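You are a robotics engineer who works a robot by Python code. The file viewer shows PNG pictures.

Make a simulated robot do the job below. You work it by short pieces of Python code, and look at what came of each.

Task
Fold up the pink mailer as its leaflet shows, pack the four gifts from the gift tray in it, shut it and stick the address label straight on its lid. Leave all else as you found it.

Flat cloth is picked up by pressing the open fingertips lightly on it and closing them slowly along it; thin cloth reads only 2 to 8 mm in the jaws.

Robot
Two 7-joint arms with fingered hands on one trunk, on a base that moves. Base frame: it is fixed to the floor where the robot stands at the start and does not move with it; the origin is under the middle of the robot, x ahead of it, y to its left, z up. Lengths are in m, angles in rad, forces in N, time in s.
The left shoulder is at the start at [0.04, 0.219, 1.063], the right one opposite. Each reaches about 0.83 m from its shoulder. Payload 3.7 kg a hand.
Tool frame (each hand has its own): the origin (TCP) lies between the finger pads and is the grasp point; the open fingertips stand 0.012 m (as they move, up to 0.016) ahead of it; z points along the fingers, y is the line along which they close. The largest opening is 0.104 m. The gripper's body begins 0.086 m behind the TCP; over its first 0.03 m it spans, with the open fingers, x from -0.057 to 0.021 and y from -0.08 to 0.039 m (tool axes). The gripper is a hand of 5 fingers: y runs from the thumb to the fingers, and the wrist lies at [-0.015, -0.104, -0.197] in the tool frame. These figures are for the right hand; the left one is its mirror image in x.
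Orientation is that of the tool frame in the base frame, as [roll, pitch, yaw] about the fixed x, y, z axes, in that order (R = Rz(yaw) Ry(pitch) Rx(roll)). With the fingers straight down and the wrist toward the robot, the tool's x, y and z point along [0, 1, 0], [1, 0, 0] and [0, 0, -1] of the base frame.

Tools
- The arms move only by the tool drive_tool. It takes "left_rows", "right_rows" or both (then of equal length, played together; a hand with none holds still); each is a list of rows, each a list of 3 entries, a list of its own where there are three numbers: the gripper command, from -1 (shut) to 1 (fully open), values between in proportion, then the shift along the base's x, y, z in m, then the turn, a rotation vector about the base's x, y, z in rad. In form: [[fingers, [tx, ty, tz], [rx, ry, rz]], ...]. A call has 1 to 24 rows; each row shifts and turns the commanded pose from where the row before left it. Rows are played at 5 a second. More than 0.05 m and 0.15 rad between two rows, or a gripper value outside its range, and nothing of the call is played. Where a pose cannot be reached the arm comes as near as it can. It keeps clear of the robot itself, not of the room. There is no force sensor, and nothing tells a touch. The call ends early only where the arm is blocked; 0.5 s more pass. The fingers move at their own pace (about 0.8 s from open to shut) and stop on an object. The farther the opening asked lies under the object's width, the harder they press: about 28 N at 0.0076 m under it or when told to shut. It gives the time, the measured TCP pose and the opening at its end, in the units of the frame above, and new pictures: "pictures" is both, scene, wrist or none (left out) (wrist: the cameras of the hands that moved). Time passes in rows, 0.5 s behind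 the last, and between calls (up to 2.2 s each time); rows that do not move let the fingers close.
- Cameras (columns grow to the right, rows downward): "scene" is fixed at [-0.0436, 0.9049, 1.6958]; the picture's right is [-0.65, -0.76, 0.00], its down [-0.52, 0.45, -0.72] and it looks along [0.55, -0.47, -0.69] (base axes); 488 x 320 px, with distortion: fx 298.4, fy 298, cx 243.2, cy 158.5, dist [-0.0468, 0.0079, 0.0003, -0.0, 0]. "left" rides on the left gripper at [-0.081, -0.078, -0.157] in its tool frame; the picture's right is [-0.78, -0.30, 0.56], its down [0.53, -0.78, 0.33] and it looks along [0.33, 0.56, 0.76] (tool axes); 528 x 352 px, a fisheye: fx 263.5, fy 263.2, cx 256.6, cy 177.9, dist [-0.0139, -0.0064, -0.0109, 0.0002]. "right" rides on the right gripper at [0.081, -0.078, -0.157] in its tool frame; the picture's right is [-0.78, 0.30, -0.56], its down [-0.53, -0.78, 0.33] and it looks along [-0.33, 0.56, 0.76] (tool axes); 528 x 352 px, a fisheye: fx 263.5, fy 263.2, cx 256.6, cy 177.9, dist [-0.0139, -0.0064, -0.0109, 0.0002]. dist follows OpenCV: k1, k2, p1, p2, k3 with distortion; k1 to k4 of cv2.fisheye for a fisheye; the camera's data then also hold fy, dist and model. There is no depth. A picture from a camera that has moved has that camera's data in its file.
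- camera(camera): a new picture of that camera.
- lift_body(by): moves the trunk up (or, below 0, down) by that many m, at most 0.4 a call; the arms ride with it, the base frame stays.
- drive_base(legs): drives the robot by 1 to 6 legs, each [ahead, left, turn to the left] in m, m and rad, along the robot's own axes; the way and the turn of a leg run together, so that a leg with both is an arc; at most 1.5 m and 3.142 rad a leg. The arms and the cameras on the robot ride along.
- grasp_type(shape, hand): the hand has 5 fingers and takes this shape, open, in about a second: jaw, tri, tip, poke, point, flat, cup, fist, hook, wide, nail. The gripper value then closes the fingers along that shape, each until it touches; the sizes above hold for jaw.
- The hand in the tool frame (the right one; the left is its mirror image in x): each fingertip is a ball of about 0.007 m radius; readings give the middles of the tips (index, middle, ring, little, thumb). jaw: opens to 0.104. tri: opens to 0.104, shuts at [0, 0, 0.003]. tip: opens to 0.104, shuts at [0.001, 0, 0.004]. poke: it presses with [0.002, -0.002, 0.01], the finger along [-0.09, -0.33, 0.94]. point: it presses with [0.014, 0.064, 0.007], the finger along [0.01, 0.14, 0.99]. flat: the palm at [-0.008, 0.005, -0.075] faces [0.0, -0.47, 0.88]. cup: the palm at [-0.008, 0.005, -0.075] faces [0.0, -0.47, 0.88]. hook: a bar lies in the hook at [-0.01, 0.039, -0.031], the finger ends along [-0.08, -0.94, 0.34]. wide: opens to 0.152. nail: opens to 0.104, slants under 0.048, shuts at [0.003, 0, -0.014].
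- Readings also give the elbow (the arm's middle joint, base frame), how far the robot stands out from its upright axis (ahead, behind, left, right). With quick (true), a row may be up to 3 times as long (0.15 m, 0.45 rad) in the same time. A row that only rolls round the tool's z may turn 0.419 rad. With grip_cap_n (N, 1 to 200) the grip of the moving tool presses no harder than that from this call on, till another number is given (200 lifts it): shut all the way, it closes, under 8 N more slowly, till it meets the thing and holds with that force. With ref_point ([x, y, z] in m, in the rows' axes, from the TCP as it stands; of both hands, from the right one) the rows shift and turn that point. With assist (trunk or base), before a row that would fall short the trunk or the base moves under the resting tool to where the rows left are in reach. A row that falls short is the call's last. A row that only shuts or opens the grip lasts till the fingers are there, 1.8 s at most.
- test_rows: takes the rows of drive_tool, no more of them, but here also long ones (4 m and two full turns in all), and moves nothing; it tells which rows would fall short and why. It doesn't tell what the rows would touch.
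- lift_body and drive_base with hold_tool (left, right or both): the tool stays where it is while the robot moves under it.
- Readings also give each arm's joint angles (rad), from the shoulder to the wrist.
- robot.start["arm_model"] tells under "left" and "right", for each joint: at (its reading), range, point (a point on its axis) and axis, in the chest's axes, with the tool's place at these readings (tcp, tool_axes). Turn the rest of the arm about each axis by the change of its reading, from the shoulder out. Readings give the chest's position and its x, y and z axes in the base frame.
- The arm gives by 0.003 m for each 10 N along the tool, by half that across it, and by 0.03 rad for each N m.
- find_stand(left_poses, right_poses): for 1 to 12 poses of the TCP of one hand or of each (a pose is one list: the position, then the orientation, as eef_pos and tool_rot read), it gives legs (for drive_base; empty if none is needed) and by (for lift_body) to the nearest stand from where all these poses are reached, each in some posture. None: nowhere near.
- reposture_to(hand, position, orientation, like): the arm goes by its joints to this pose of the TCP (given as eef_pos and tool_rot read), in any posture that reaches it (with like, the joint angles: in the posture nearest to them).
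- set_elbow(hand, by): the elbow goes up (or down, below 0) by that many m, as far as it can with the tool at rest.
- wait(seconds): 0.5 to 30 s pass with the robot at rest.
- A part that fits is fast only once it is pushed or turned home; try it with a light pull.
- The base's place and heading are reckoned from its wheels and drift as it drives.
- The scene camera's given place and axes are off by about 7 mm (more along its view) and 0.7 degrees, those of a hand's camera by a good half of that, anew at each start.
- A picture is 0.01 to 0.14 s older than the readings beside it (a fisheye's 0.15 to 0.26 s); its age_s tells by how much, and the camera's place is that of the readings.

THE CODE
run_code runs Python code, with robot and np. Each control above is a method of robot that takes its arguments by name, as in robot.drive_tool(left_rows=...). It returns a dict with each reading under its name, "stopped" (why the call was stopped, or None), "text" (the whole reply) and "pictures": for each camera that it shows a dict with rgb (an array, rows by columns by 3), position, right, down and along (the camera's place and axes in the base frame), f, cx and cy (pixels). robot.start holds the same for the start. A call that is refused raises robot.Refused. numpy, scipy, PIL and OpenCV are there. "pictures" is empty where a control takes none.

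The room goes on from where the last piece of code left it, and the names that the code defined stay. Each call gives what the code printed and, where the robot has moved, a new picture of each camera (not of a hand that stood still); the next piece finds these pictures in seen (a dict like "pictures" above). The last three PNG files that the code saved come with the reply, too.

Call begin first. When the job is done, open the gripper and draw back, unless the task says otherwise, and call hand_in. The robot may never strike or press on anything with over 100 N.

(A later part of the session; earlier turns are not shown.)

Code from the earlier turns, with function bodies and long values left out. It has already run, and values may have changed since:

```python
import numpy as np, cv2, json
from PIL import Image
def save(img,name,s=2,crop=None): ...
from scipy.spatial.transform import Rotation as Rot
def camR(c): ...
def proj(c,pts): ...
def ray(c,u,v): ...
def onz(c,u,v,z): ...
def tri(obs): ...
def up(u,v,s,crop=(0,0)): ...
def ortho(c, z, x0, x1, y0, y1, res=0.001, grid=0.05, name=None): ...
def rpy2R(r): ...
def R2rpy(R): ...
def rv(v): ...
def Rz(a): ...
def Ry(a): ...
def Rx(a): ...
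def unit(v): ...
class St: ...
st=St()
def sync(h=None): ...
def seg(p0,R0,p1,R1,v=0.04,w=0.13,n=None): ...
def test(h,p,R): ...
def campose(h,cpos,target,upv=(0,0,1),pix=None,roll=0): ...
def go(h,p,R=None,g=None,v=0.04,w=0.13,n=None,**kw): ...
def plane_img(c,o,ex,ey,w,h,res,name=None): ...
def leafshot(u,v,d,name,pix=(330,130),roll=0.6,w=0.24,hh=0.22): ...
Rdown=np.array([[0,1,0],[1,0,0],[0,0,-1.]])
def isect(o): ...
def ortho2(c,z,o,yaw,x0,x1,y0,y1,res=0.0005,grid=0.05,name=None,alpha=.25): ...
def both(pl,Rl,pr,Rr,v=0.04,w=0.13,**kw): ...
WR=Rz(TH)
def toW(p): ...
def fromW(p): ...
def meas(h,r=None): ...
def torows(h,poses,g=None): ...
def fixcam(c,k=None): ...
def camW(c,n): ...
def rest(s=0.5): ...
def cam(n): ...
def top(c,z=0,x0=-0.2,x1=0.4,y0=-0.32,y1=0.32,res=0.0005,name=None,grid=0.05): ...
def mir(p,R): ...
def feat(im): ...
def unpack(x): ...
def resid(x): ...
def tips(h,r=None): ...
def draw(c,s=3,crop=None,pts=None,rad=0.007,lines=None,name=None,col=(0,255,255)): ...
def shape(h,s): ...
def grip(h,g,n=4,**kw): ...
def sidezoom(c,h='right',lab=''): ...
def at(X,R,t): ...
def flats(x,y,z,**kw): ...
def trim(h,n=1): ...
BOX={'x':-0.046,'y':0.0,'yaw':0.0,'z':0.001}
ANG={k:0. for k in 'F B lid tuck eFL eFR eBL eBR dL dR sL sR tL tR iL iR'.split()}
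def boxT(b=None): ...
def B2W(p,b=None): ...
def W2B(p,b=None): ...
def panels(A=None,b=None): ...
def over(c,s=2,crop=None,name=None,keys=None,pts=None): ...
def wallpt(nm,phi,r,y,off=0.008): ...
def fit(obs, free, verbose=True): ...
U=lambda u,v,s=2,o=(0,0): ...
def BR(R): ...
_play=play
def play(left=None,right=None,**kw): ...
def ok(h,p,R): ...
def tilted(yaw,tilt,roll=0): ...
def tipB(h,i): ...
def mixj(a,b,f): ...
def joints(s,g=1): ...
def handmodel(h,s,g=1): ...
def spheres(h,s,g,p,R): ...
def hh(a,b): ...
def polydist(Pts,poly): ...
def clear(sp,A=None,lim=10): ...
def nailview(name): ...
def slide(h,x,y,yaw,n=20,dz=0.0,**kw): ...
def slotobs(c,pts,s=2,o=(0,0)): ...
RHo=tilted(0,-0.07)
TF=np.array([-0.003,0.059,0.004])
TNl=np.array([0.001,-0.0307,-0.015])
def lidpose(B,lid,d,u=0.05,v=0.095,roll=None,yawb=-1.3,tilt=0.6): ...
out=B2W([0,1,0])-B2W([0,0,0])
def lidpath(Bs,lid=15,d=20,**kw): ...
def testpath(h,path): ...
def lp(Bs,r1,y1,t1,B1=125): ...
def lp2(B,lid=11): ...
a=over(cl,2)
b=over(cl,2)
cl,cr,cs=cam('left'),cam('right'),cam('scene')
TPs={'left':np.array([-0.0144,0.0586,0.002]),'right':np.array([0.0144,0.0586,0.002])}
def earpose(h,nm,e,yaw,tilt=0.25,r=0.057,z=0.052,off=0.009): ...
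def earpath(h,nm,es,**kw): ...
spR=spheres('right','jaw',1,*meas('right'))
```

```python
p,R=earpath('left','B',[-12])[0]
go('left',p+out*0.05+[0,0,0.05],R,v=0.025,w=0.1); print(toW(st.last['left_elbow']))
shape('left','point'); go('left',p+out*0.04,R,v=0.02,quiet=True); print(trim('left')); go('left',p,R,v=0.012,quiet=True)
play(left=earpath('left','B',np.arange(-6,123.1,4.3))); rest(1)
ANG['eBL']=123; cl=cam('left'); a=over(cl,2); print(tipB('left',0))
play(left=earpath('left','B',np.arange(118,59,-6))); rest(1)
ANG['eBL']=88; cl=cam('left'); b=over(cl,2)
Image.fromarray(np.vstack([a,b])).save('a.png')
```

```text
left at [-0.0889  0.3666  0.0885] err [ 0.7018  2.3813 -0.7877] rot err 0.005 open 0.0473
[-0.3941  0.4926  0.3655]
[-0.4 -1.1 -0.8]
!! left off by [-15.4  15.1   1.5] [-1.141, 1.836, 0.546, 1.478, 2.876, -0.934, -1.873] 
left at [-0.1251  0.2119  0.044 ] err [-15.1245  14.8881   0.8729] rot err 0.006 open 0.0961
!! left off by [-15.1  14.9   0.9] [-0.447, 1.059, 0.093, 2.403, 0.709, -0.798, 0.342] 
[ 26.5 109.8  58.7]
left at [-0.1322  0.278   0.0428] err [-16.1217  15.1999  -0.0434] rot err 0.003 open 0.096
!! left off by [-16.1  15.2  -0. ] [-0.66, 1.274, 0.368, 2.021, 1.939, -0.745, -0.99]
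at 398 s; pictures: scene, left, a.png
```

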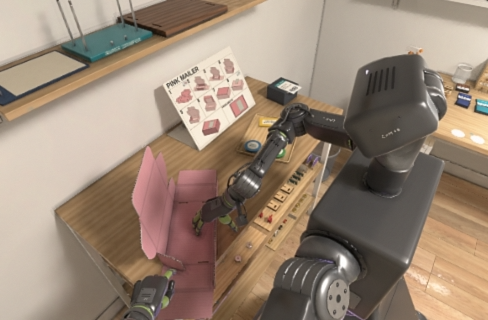

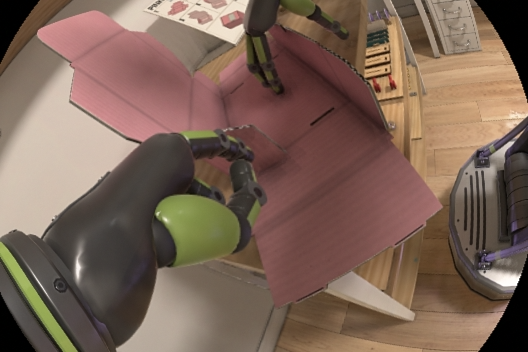

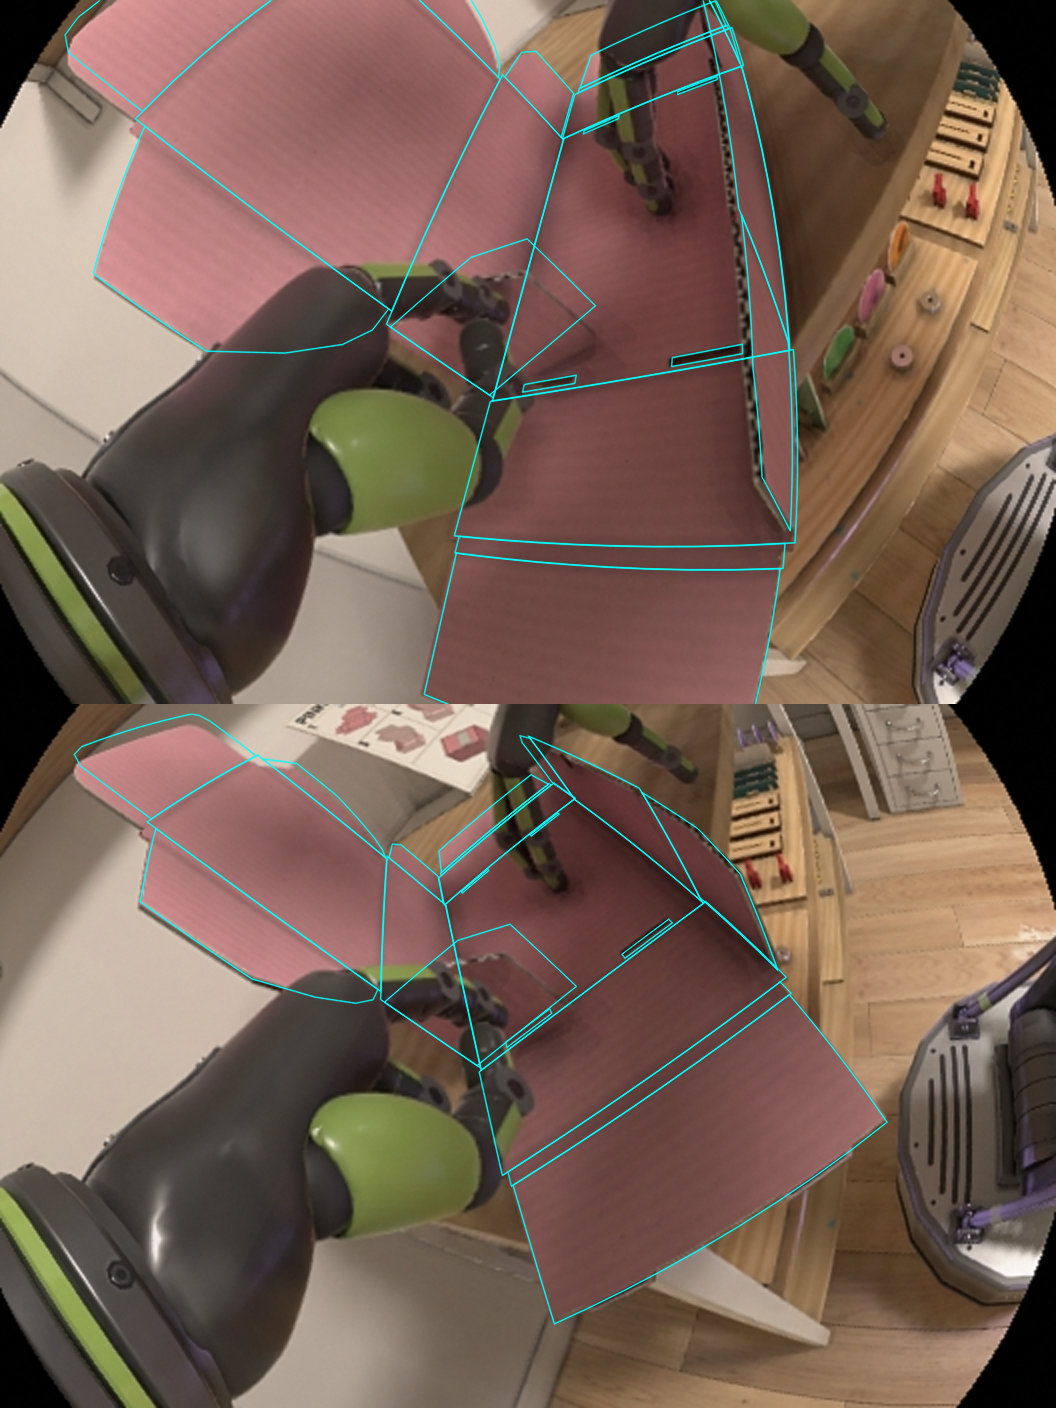

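```python
class Off(Exception): pass
def play(left=None,right=None,tol=0.009,**kw):
    r=_play(left=left,right=right,**kw)
    for k,v in (('left',left),('right',right)):
        if v:
            e=np.linalg.norm(meas(k)[0]-st.cmd[k][0]); er=np.linalg.norm(Rot.from_matrix(meas(k)[1]@st.cmd[k][1].T).as_rotvec())
            if e>tol or er>0.08 or r['stopped']:
                msg='%s off by %s rot %.3f | %s'%(k,((meas(k)[0]-st.cmd[k][0])*1000).round(1),er,' / '.join(l for l in r['text'].split('\n') if not any(l.startswith(w) for w in('left_','right_','chest','stands','time','robot x','trunk'))))+str(r[k+'_joint angles'])
                if not r['stopped']: sync(k)
                raise Off(msg)
    return r
sync('left')
go('left',*earpath('left','B',[60])[0],v=0.008,quiet=True); print(trim('left'))
play(left=earpath('left','B',np.arange(64,124.1,4))); rest(1)
ANG['eBL']=124; cl=cam('left'); a=over(cl,2); print(tipB('left',0))
play(left=earpath('left','B',np.arange(118,69,-6))); rest(1)
ANG['eBL']=88; cl=cam('left'); b=over(cl,2)
Image.fromarray(np.vstack([a,b])).save('a.png')
```

```text
[ 0.1 -1.5 -1.5]
left at [-0.1113  0.1953  0.0421] err [-1.8823 -0.8768 -1.0052] rot err 0.005 open 0.0
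[27.4 89.  56.3]
left at [-0.119   0.2537  0.0413] err [-0.6183 -1.8982 -1.7108] rot err 0.009 open 0.096
at 409 s; pictures: scene, left, a.png
```

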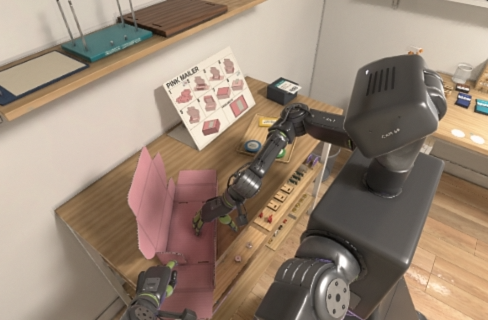

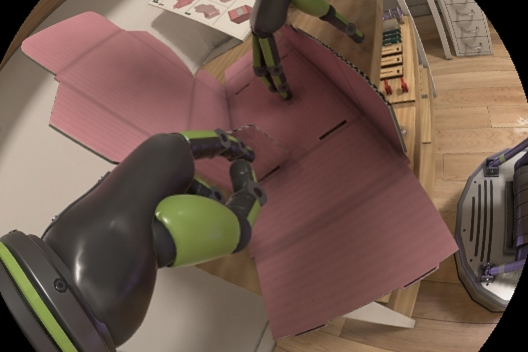

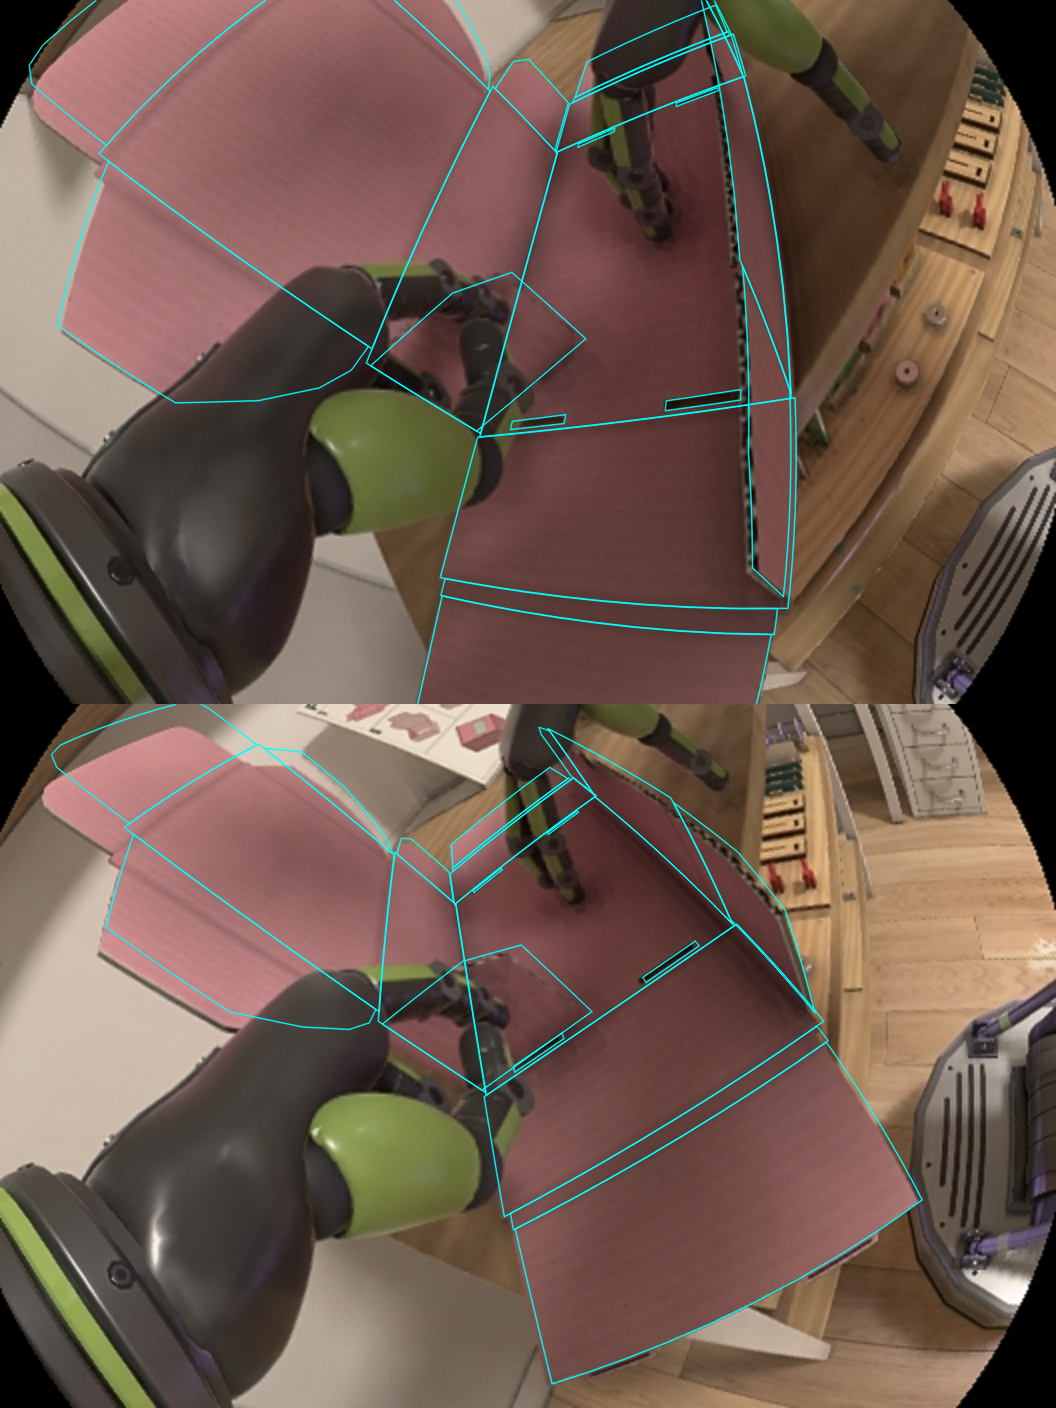

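```python
ANG.update(eBL=84,B=85)
go('left',st.cmd['left'][0]+out*0.05+[0,0,0.05],v=0.015,quiet=True)
print(st.last['left_joint angles'],toW(st.last['left_elbow']))
for y0,y1 in ((85,100),(100,110),(110,115)):
    path=[earpose('left','F',e,np.interp(e,[0,125],[y0,y1]),z=0.054) for e in np.arange(-15,126,10)]
    print(y0,y1,testpath('left',path))
    for e,(p,R) in list(zip(np.arange(-15,126,10),path))[::3]+[(125,path[-1])]:
        sp=spheres('left','point',1,p,R); print('  ',e,clear(sp,dict(ANG,eFL=max(e,0))),hh(sp,spR)[0])
```

```text
[-0.82, 1.168, 0.721, 2.112, 1.897, -0.916, -0.859] [-0.5161  0.4729  0.2565]
85 100 left hand would fall short: row 1 (row 1: joint 4 at its end (1 is at the shoulder); short by 0.012 m and 0.0 rad; another posture of the arm reaches the last pose; with assist the robot looks for a place from which the rows are in reach)
   -15 {} 107.7
   15 {'eFL': (0.6, 'i3')} 124.3
   45 {'eFL': (0.8, 'i3')} 126.1
   75 {'eFL': (1.0, 'i3')} 102.9
   105 {'eFL': (1.2, 'i3')} 74.0
   125 {'eFL': (1.2, 'i3'), 'eBL': (7.5, 'r1')} 54.2
100 110 every row is in reach
   -15 {} 110.2
   15 {'eFL': (-0.4, 'i3')} 127.1
   45 {'eFL': (0.8, 'i3')} 126.0
   75 {'eFL': (0.9, 'i3')} 102.8
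   105 {'eFL': (1.1, 'i3'), 'dL': (7.4, 'palm')} 73.9
   125 {'eFL': (1.1, 'i3'), 'eBL': (3.8, 'r2'), 'dL': (4.5, 'palm')} 54.1
110 115 every row is in reach
   -15 {} 110.9
   15 {'eFL': (-1.1, 'i3')} 128.1
   45 {'eFL': (0.8, 'i3')} 126.0
   75 {'eFL': (0.9, 'i3')} 102.8
   105 {'eFL': (1.0, 'i3'), 'eBL': (7.0, 'r1'), 'dL': (-2.0, 'palm')} 73.9
   125 {'eFL': (1.1, 'i3'), 'eBL': (2.5, 'r2'), 'dL': (-5.5, 'palm')} 54.1
at 410 s; pictures: scene, left
```

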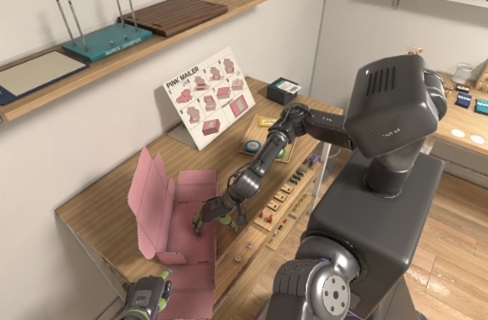

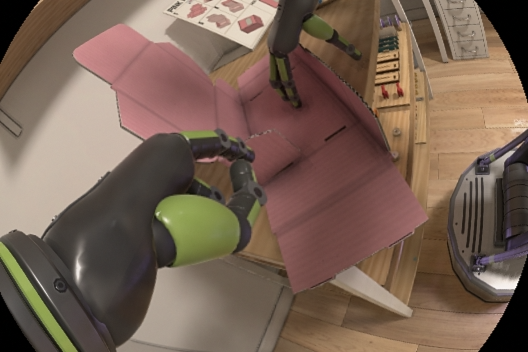

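```python
ef=lambda es:[earpose('left','F',e,100,z=0.054) for e in es]
p,R=ef([-12])[0]
go('left',p+out*0.02+[0,0,0.045],R,v=0.025,quiet=True); print(trim('left')); go('left',p+out*0.02,R,v=0.015,quiet=True); go('left',p,R,v=0.01,quiet=True)
play(left=ef(np.arange(-6,126.1,4.4))); rest(1)
ANG['eFL']=126; cl=cam('left'); a=over(cl,2); print(tipB('left',0))
play(left=ef(np.arange(120,59,-6))); rest(1)
ANG['eFL']=88; cl=cam('left'); b=over(cl,2)
Image.fromarray(np.vstack([a,b])).save('a.png')
```

```text
[-0.8  0.8  0. ]
left at [-0.121   0.1817  0.0463] err [-0.6016  1.0371  1.2438] rot err 0.010 open 0.096
[-29.3  86.7  60.4]
left at [-0.1659  0.2248  0.045 ] err [-1.6291 -0.9248  0.2861] rot err 0.006 open 0.0
at 428 s; pictures: scene, left, a.png
```

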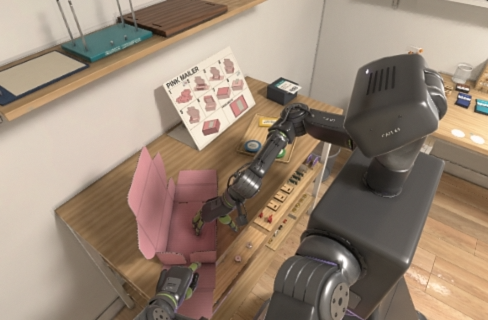

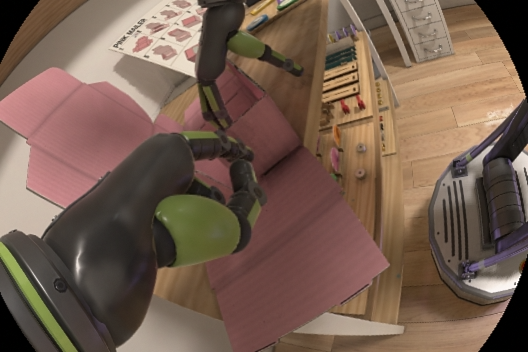

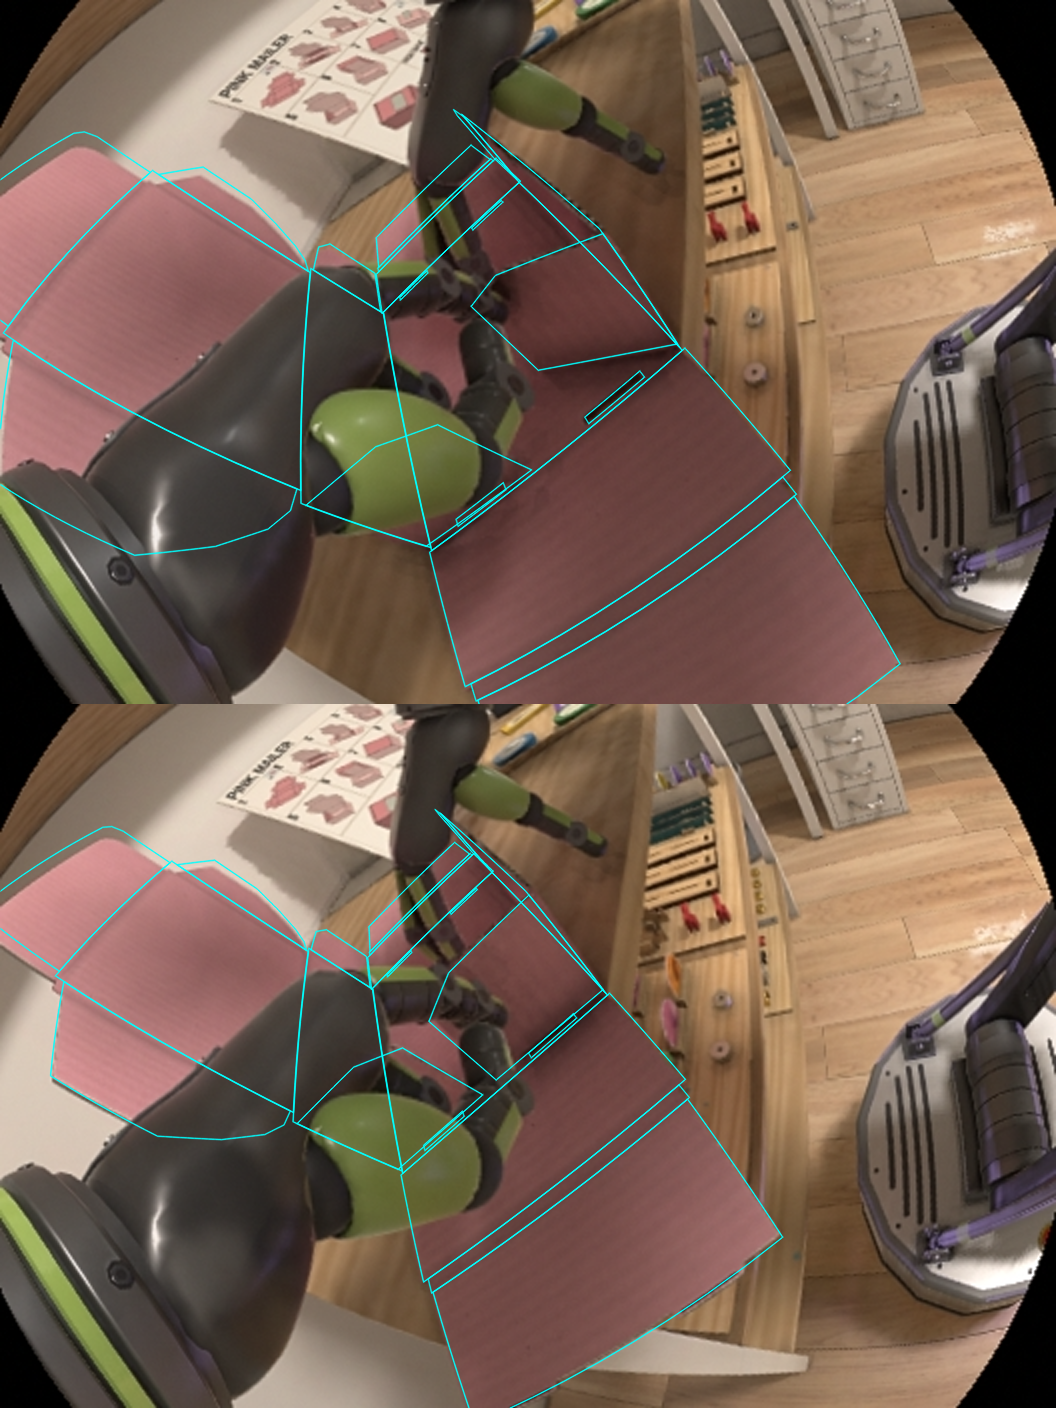

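```python
ANG.update(eFL=85)
go('left',st.cmd['left'][0]+out*0.03+[0,0,0.06],v=0.015,quiet=True)
def sidept(t,s,tt,ii,u,x=0.0,off=0.009,outer=False):
    Y=np.array([0,t,0.]); Z=np.array([0,0,1.]); a=np.radians(s); D=lambda a:Y*np.cos(a)+Z*np.sin(a); N=lambda a:Z*np.cos(a)-Y*np.sin(a)
    o=Y*0.1175+[x,0,0]
    if not outer:
        o=o+D(a)*0.0745; a+=np.radians(tt); o=o+D(a)*0.0085; a+=np.radians(ii)
    return B2W(o+D(a)*u-N(a)*off)
Rs=tilted(-np.pi/2,0.55)
def sl(s,k=14): f=min(1,s/35); return at(sidept(1,s,k*f,k*f*0.9,0.056,-0.025),Rs,TNl),Rs
p,R=sl(0); print(sidept(1,0,0,0,0.056,-0.025))
go('left',p+out*0.04+[0,0,0.09],R,v=0.025,quiet=True); shape('left','nail'); grip('left',-0.1,6)
for s in (0,20,40,60,70):
    f=min(1,s/35); print(s,clear(spheres('left','nail',-0.1,*sl(s)),dict(ANG,sL=s,tL=14*f,iL=12.6*f)))
print(testpath('left',[(p+out*0.04,R)]+[sl(s) for s in range(0,71,10)]))
```

```text
[-0.2065  0.2565 -0.008 ]
0 {'iL': (0.8, 't3')}
20 {'iL': (0.7, 't3')}
40 {'iL': (0.7, 't3')}
60 {'iL': (0.7, 't3')}
70 {'iL': (0.8, 't3')}
every row is in reach
at 434 s; pictures: scene, left
```

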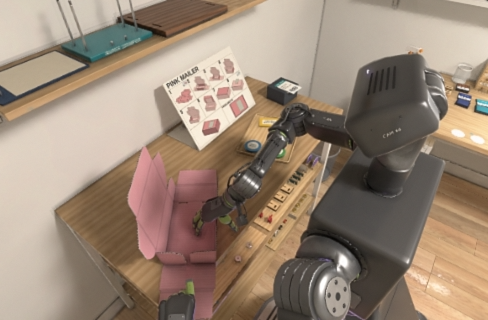

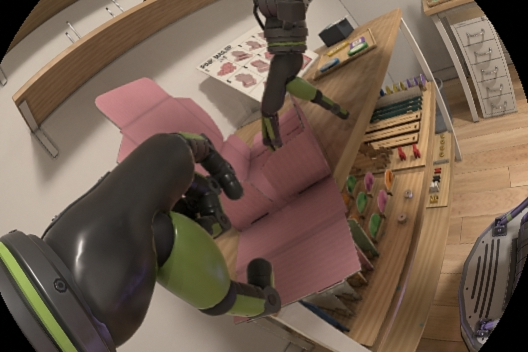

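```python
go('left',p+out*0.04+[0,0,0.02],R,v=0.02,quiet=True); print(trim('left'))
go('left',p+out*0.04+[0,0,-0.006],R,v=0.01,quiet=True); go('left',p+[0,0,-0.006],R,v=0.008,quiet=True)
play(left=[sl(s) for s in np.arange(0,66,2.5)]); rest()
ANG.update(sL=65,tL=14,iL=12.6); cl=cam('left'); a=over(cl,2)
play(left=[sl(s,14*(s-25)/40) for s in np.arange(62,24,-3)]); rest()
ANG.update(sL=28,tL=2,iL=2); cl=cam('left'); b=over(cl,2)
Image.fromarray(np.vstack([a,b])).save('a.png')
```

```text
[-0.5 -0.4  0.4]
left at [-0.1271  0.1527  0.1356] err [-1.8497  0.8876 -0.7519] rot err 0.003 open 0.0483
left at [-0.1808  0.2209  0.0559] err [-1.0177 -0.2281 -1.7051] rot err 0.004 open 0.0475
at 451 s; pictures: scene, left, a.png
```

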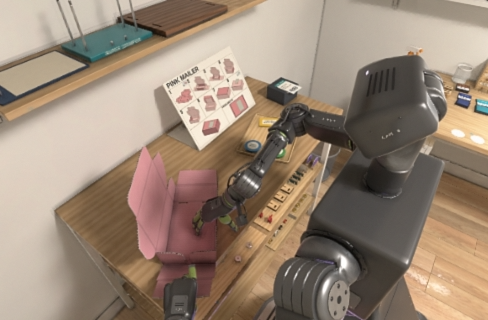

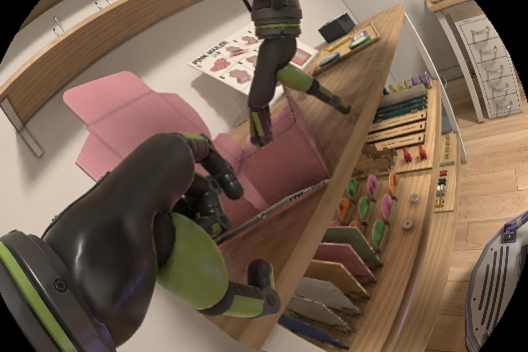

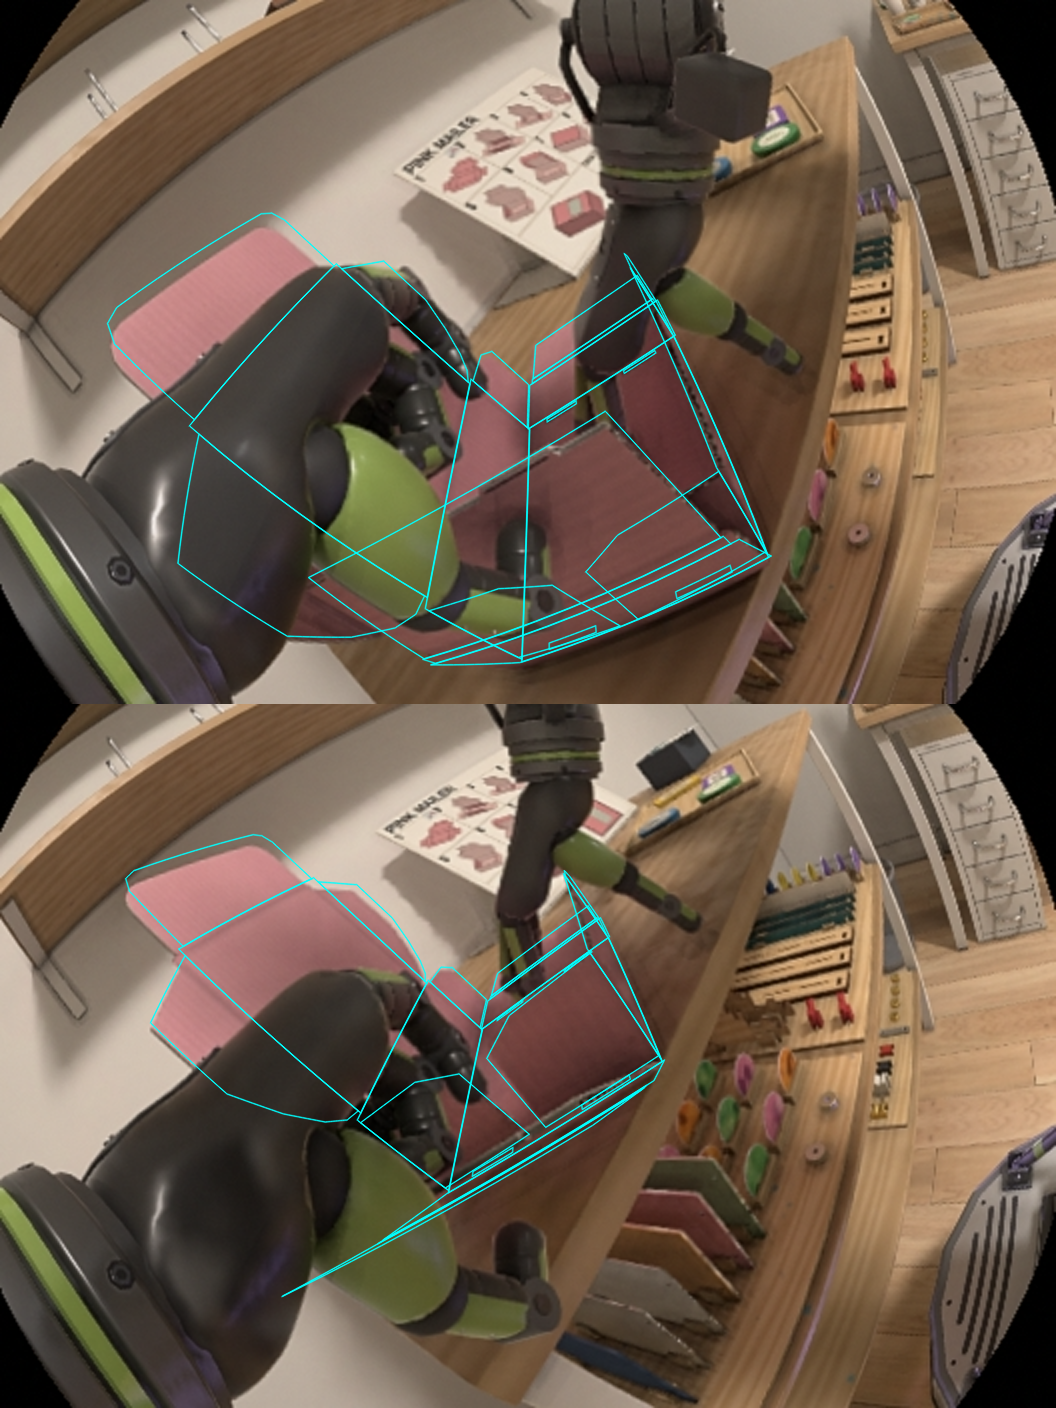

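```python
ANG.update(sL=33,tL=3,iL=3,B=84,lid=0,tuck=-2)
go('left',st.cmd['left'][0]+out*0.07+[0,0,0.0],v=0.015,quiet=True)
go('left',st.cmd['left'][0]+[0.02,0,0.14],v=0.03,quiet=True)
go('right',st.cmd['right'][0]+[0,0,0.12],v=0.015,quiet=True)
go('right',[-0.12,-0.2,0.17],Rz(0.5)@Rdown,v=0.03,quiet=True)
shape('left','jaw'); grip('left',-0.2,5)
Rg=tilted(0,0); pg=B2W([-0.079,0.0,0.13])
path=[(pg,Rg)]
for f in (0,0.25,.5,.75,1):
    b=dict(BOX,x=-0.028-0.007*f,y=0.07-0.065*f,yaw=np.radians(38-80*f)); path.append((B2W([-0.079,0,0.042],b),Rz(b['yaw'])@Rdown))
print(testpath('left',path)); print(clear(spheres('left','jaw',-0.2,pg-[0,0,0.088],Rg),lim=20))
```

```text
left hand would fall short: row 1, 2, 3, 4, 5, 6 (row 1: joint 4 at its end (1 is at the shoulder); short by 0.238 m and 1.361 rad; another posture of the arm reaches the last pose; with assist the robot looks for a place from which the rows are in reach)
{'F': (19.8, 'm3')}
at 462 s; pictures: scene, right, left
```

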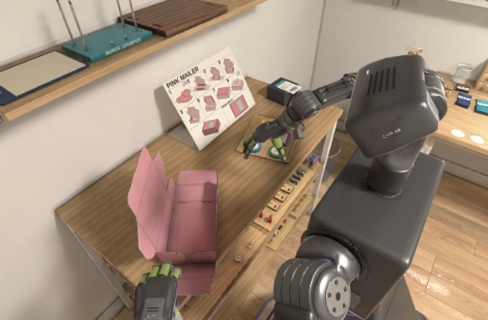

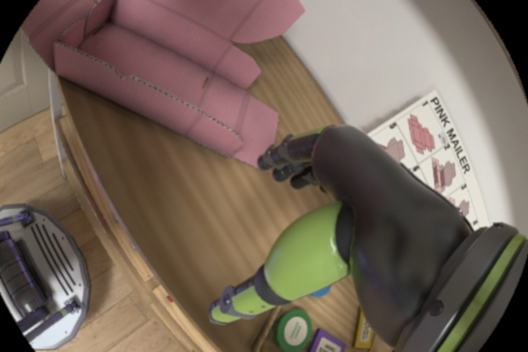

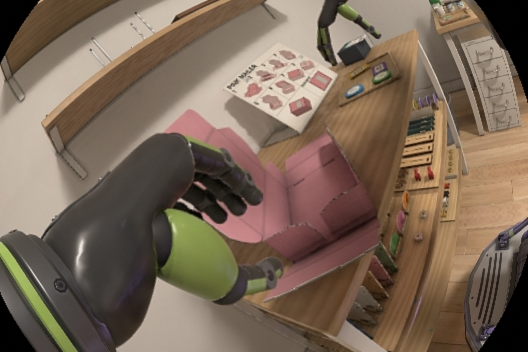

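```python
path=[(pg,Rg)]
for f in np.linspace(0,1,9):
    b=dict(BOX,x=-0.028-0.007*f,y=0.07-0.065*f,yaw=np.radians(38-80*f)); path.append((B2W([-0.079,0,0.042],b),Rz(b['yaw'])@Rdown))
print(testpath('right',path)); print(st.last['left_joint angles'],toW(st.last['left_elbow']),meas('left')[0])
print(st.last['right_joint angles'],toW(st.last['right_elbow']))
```

```text
every row is in reach
[-0.737, 0.813, 1.065, 2.267, 2.124, -1.192, -0.852] [-0.5753  0.4224  0.1857] [-0.204   0.2781  0.1945]
[1.546, 1.138, -1.44, 2.445, 1.164, -1.203, 0.876] [-0.3067 -0.5381  0.3458]
at 462 s; pictures: scene
```

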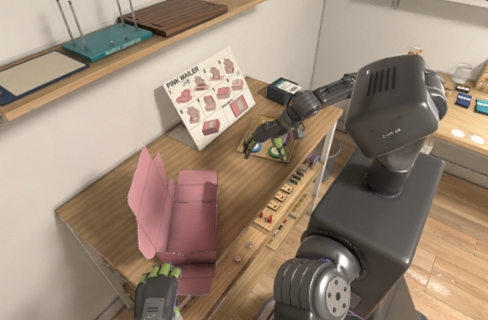

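```python
grip('right',-0.2,5)
go('right',pg,Rg,v=0.03,quiet=True); print(trim('right'))
go('right',B2W([-0.079,0.0,0.042]),Rg,v=0.012,quiet=True)
grip('right',-1,8,grip_cap_n=15); print(st.last['right_opening'])
slide('right',-0.033,0.008,np.radians(-39),n=40); rest()
cl,cr,cs=cam('left'),cam('right'),cam('scene')
Image.fromarray(np.vstack([over(cl,2),over(cr,2)])).save('a.png')
```

```text
[0.6 2.2 0.1]
0.0
right at [-0.0935  0.0559  0.0424] err [ 0.8637 -1.819  -0.6   ] rot err 0.005 open 0.0
at 483 s; pictures: scene, right, a.png
```

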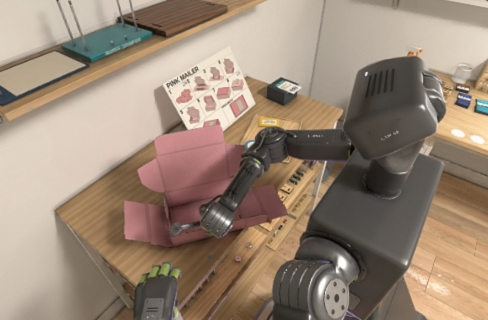

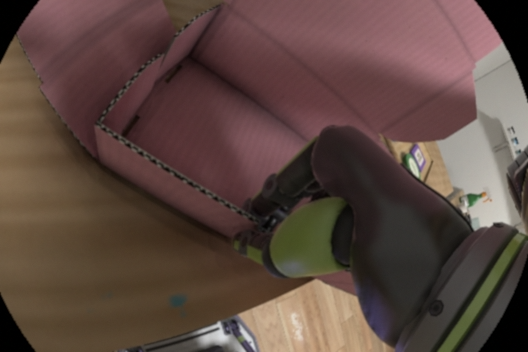

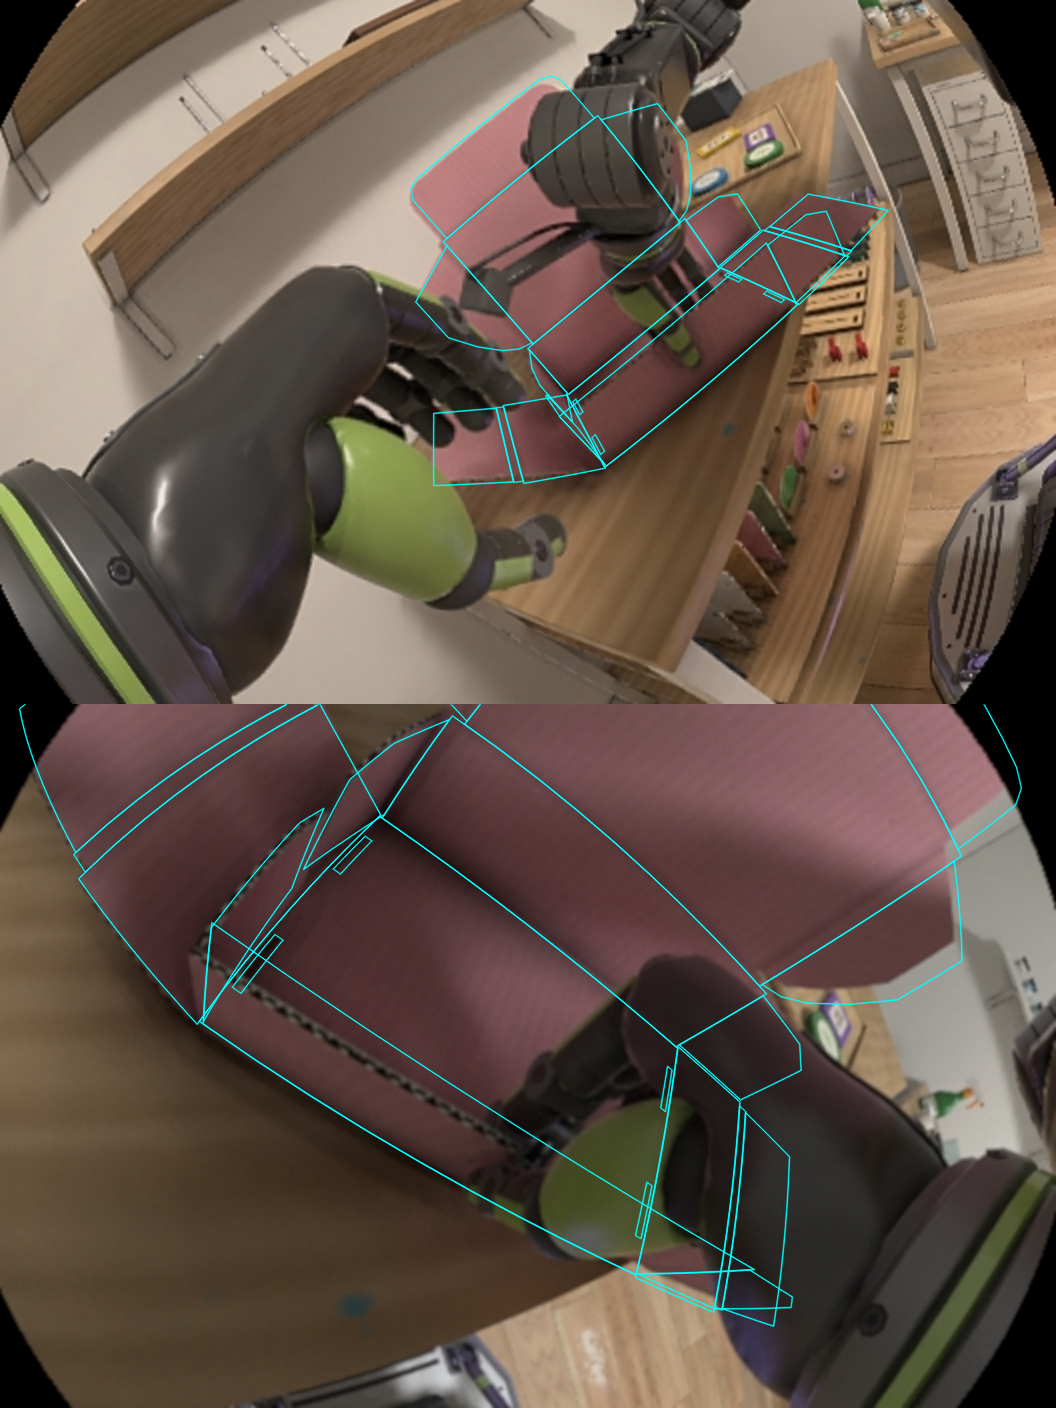

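```python
grip('right',-0.1,5)
go('right',st.cmd['right'][0]+[0,0,0.09],v=0.015,quiet=True)
go('right',[-0.15,-0.2,0.17],Rz(0.6)@Rdown,v=0.03,quiet=True)
grip('left',1,4)
RHo=tilted(0,-0.07); TFl=np.array([0.003,0.059,0.004])
ph=at(B2W([-0.022,0.005,0.10]),RHo,TFl)
if ok('left',ph,RHo):
    go('left',ph+[0,0,0.03],RHo,v=0.03,quiet=True); go('left',ph,RHo,quiet=True); print(trim('left'),st.last['left_joint angles'])
cl,cr,cs=cam('left'),cam('right'),cam('scene')
Image.fromarray(np.vstack([over(cl,2),over(cr,2)])).save('a.png')
```

```text
Traceback (most recent call last):
  File "code65", line 4, in <module>
    go('right',[-0.15,-0.2,0.17],Rz(0.6)@Rdown,v=0.03,quiet=True)
    ~~^^^^^^^^^^^^^^^^^^^^^^^^^^^^^^^^^^^^^^^^^^^^^^^^^^^^^^^^^^^
  File "code5", line 6, in go
    return play(**{h:s},**kw)
  File "code57", line 11, in play
    raise Off(msg)
Off: right off by [11.1 43.4 -6.4] rot 0.211 | right hand out of reach, approached as far as the arm can: row 9 (row 9: joint 4 at its end (1 is at the shoulder); short by 0.019 m and 0.087 rad) / right joints allow a turn about the tool's z of: [0.0, -4.189][1.876, 0.922, -1.801, 2.51, 1.066, -1.213, 1.323]
at 490 s; pictures: scene, right
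```

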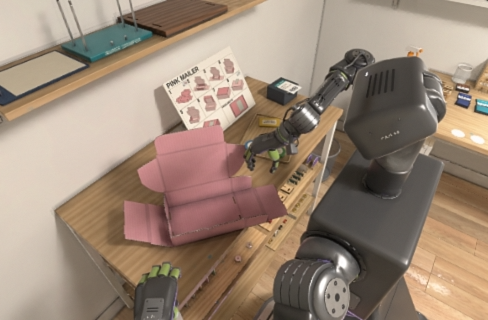

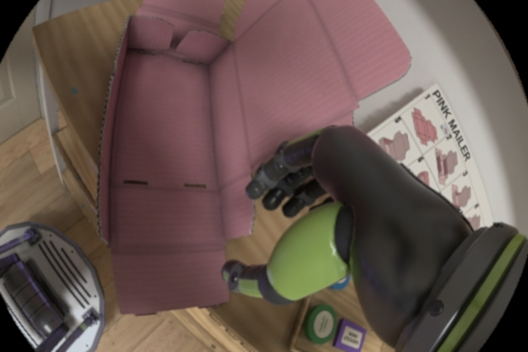

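```python
def drive(legs,**kw):
    r=robot.drive_base(legs=legs,**kw); st.last=r; rest(); sync(); print(r['stopped'],'chest',toW(st.last['chest position']),st.last['robot x, y, heading']); return r
drive([[-0.11,0,0]])
go('right',[-0.17,-0.22,0.17],Rz(0.6)@Rdown,v=0.03,quiet=True)
grip('left',1,4)
RHo=tilted(0,-0.07); TFl=np.array([0.003,0.059,0.004])
ph=at(B2W([-0.022,0.005,0.10]),RHo,TFl)
if ok('left',ph,RHo):
    go('left',ph+[0,0,0.03],RHo,v=0.03,quiet=True); go('left',ph,RHo,quiet=True); print(trim('left'),st.last['left_joint angles'])
cl,cr,cs=cam('left'),cam('right'),cam('scene')
Image.fromarray(np.vstack([over(cl,2),over(cr,2)])).save('a.png')
```

```text
None chest [-0.5982 -0.0369  0.341 ] [-0.0638, 0.4486, 0.219]
[ 1.2 -0.9 -1.2] [-1.1, 2.557, 0.831, 1.834, 1.492, -0.525, 0.625]
at 506 s; pictures: scene, right, left, a.png
```

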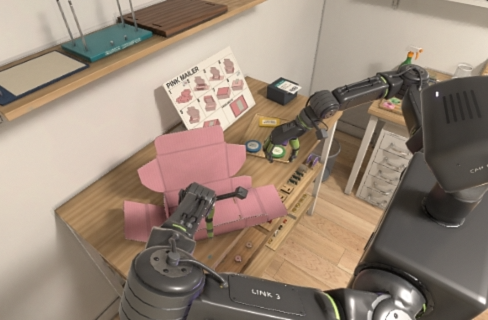

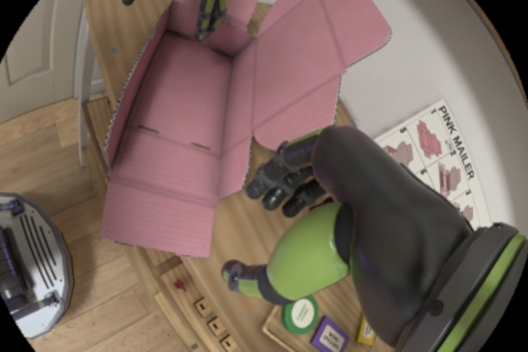

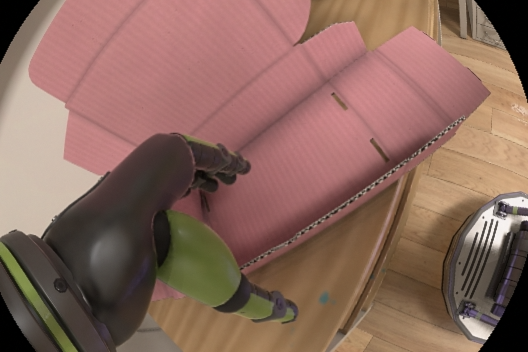

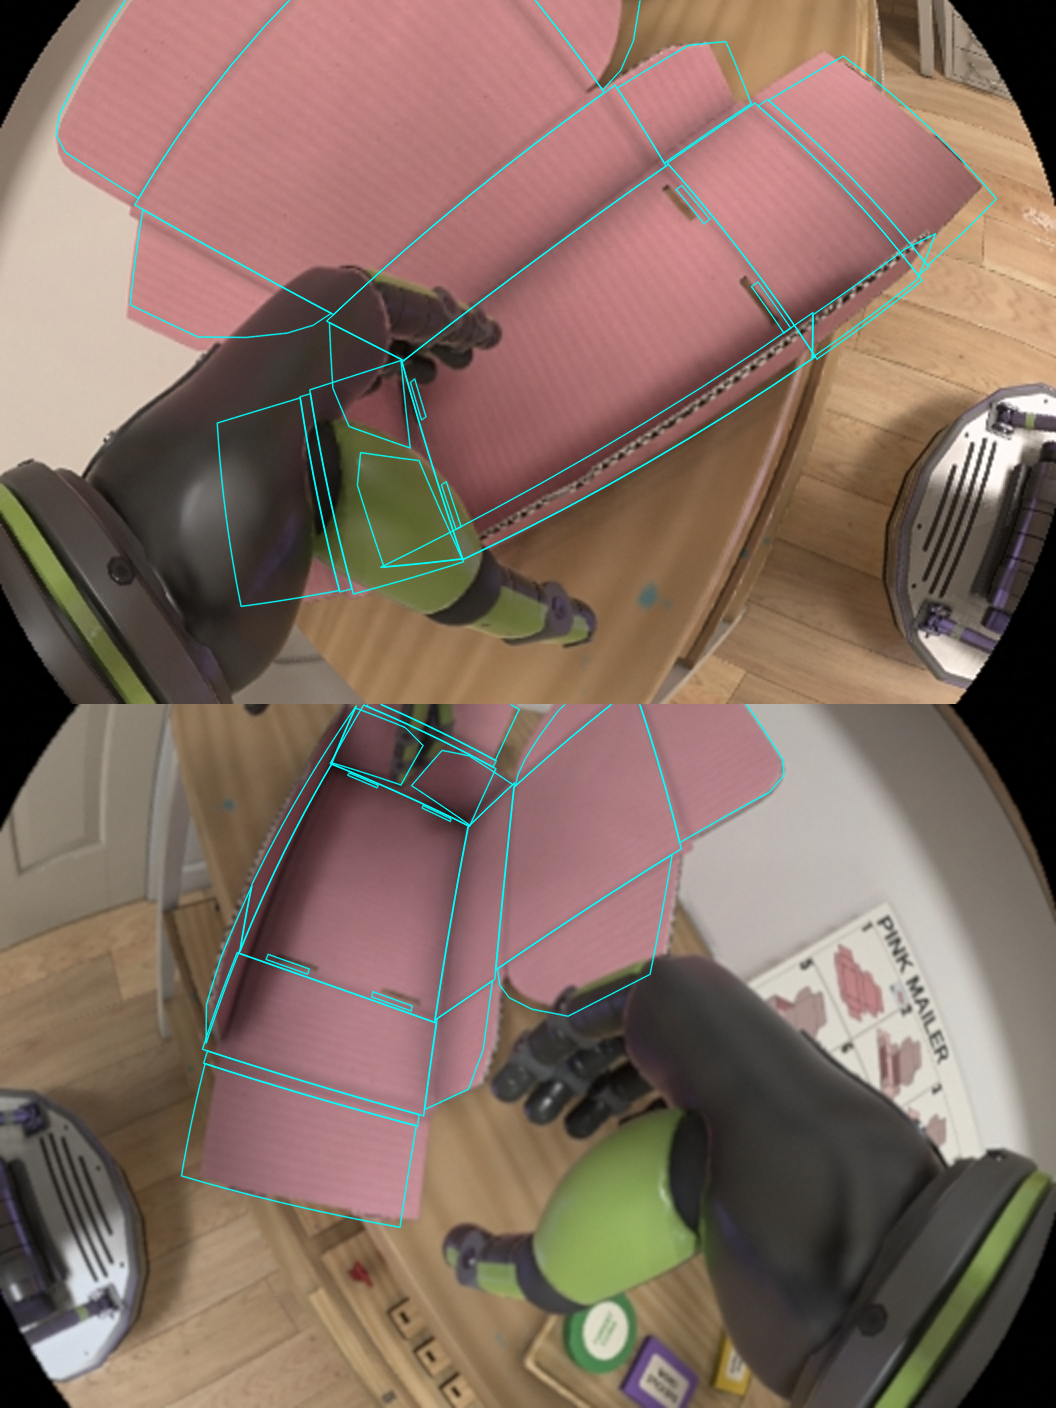

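```python
print(toW(st.last['left_elbow']))
fit(slotobs(cl,[(665,186,57,-1),(695,220,25,-1),(744,279,-25,-1),(775,320,-57,-1)])+slotobs(cr,[(276,955-704,-57,-1),(317,968-704,-25,-1),(381,990-704,25,-1),(420,1002-704,57,-1)])+[(cl,U(500,530),'F',(1,2)),(cl,U(700,400),'F',(1,2)),(cl,U(828,50),'iR',2),(cl,U(981,187),'iR',1),(cr,U(420,1217-704),'iR',2),(cr,U(202,1172-704),'iR',1)],['x','y','yaw','F'])
r=robot.set_elbow(hand='left',by=-0.3); st.last=r; print(r['stopped'],r['left_joint angles'],toW(r['left_elbow']),meas('left')[0]-st.cmd['left'][0])
```

```text
[-0.3047  0.3408  0.4548]
{'x': -28.7, 'y': 10.6, 'yaw': -36.9, 'F': 80.1} res [-0.4  0.3 -1.1 -0.5 -0.8 -0.1  0.7  1.7 -0.2  0.1  0.2  0.3  0.1 -0.4  0.1  0.  -1.4  1.  -1.9  0.7  0.  -1.  -1.4  0.8 -0.8  2.6]
None [-1.148, 2.52, 0.913, 1.836, 1.466, -0.59, 0.611] [-0.3063  0.3484  0.4409] [ 0.0009 -0.0011 -0.0011]
at 508 s; pictures: scene
```

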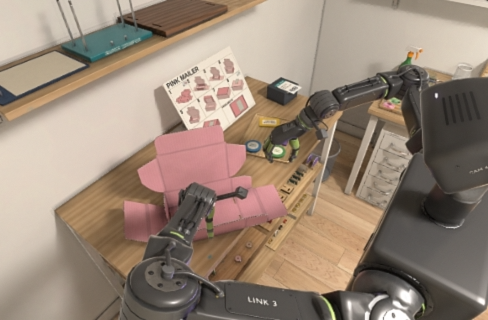

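```python
def repost(h,p,R,like=None):
    kw={} if like is None else {'like':list(like)}
    r=robot.reposture_to(hand=h,position=[float(x) for x in fromW(p)],orientation=[float(x) for x in R2rpy(WR@R)],**kw); st.last=r; rest(); sync(h)
    print(r['stopped'],r[h+'_joint angles'],'elbow',toW(r[h+'_elbow']),'at',meas(h)[0]); return r
Rq=Rz(-0.55)@Rdown
go('left',st.cmd['left'][0]+[-0.03,0.03,0.06],v=0.02,quiet=True)
go('left',[-0.2,0.2,0.22],Rq,v=0.02,quiet=True)
repost('left',[-0.2,0.2,0.22],Rq,like=[1.2,1.1,-0.9,2.1,1.2,-1.3,0.9])
```

```text
None [1.101, 1.279, -0.744, 2.265, 1.459, -1.349, 0.398] elbow [-0.4534  0.4821  0.3102] at [-0.2009  0.2001  0.2199]
at 519 s; pictures: scene, left
```

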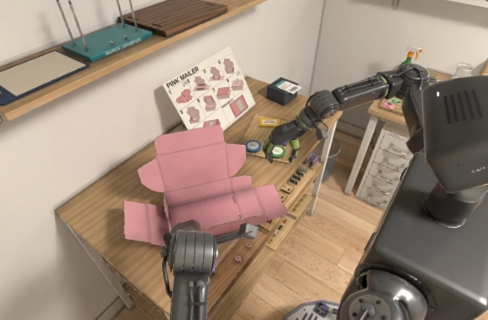

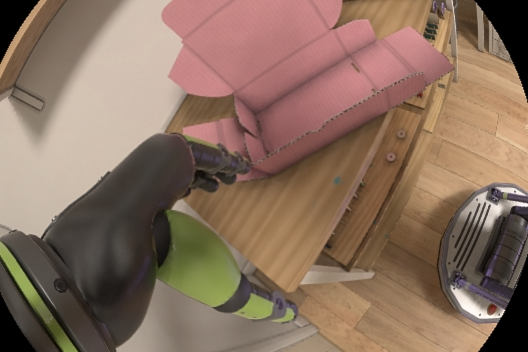

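```python
def hold(h,x=-0.022,y=0.005,z=0.0035,via=0.10,yaw=0):
    R=tilted(yaw,-0.07); T=TFl if h=='left' else TF
    go(h,at(B2W([x,y,via+0.02]),R,T),R,v=0.03,quiet=True); go(h,at(B2W([x,y,via]),R,T),R,quiet=True); e=trim(h)
    go(h,at(B2W([x,y,0.02]),R,T),R,v=0.012,quiet=True); go(h,at(B2W([x,y,z]),R,T),R,v=0.003); print(e,tips(h)[:,2]*1000)
hold('left')
spL=spheres('left','jaw',1,*meas('left'))
efr=lambda es:[earpose('right','F',e,np.interp(e,[0,125],[80,100]),z=0.054) for e in es]
for nm,fn in (('B',lambda es:earpath('right','B',es)),('F',efr)):
    for e in (-15,0,30,60,90,126):
        p,R=fn([e])[0]; A=dict(ANG); A['e'+nm+'R']=max(e,0)
        if nm=='F': A['eBR']=86
        sp=spheres('right','point',1,p,R); print(nm,e,clear(sp,A),hh(sp,spL)[0],(p+R@[-0.015,-0.104,-0.197]).round(2))
    print(testpath('right',fn(np.arange(-15,127,10))))
```

```text
left at [-0.0916  0.0618  0.0169] err [0.4236 1.256  4.2832] rot err 0.018 open 0.0951
[ 0.2 -0.  -0.7] [10.8385  9.241  13.8839 32.4268 18.6137]
B -15 {} 197.4 [-0.08 -0.39  0.2 ]
B 0 {'eBR': (1.2, 'i3')} 192.5 [-0.09 -0.39  0.2 ]
B 30 {'eBR': (1.3, 'i3')} 174.7 [-0.14 -0.36  0.21]
B 60 {'eBR': (1.2, 'i3')} 148.4 [-0.17 -0.33  0.21]
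B 90 {'eBR': (1.2, 'i3')} 118.9 [-0.21 -0.27  0.21]
B 126 {'eBR': (1.0, 'i3')} 91.8 [-0.23 -0.19  0.21]
every row is in reach
F -15 {} 120.9 [-0.35 -0.22  0.2 ]
F 0 {'eFR': (-1.0, 'i3')} 127.6 [-0.34 -0.23  0.21]
F 30 {'eFR': (0.7, 'i3')} 136.8 [-0.3  -0.26  0.21]
F 60 {'eFR': (0.9, 'i3')} 130.8 [-0.26 -0.27  0.21]
F 90 {'eFR': (1.1, 'i3')} 104.0 [-0.21 -0.26  0.22]
F 126 {'eFR': (1.2, 'i3')} 68.5 [-0.18 -0.24  0.22]
every row is in reach
at 530 s; pictures: scene, left
```

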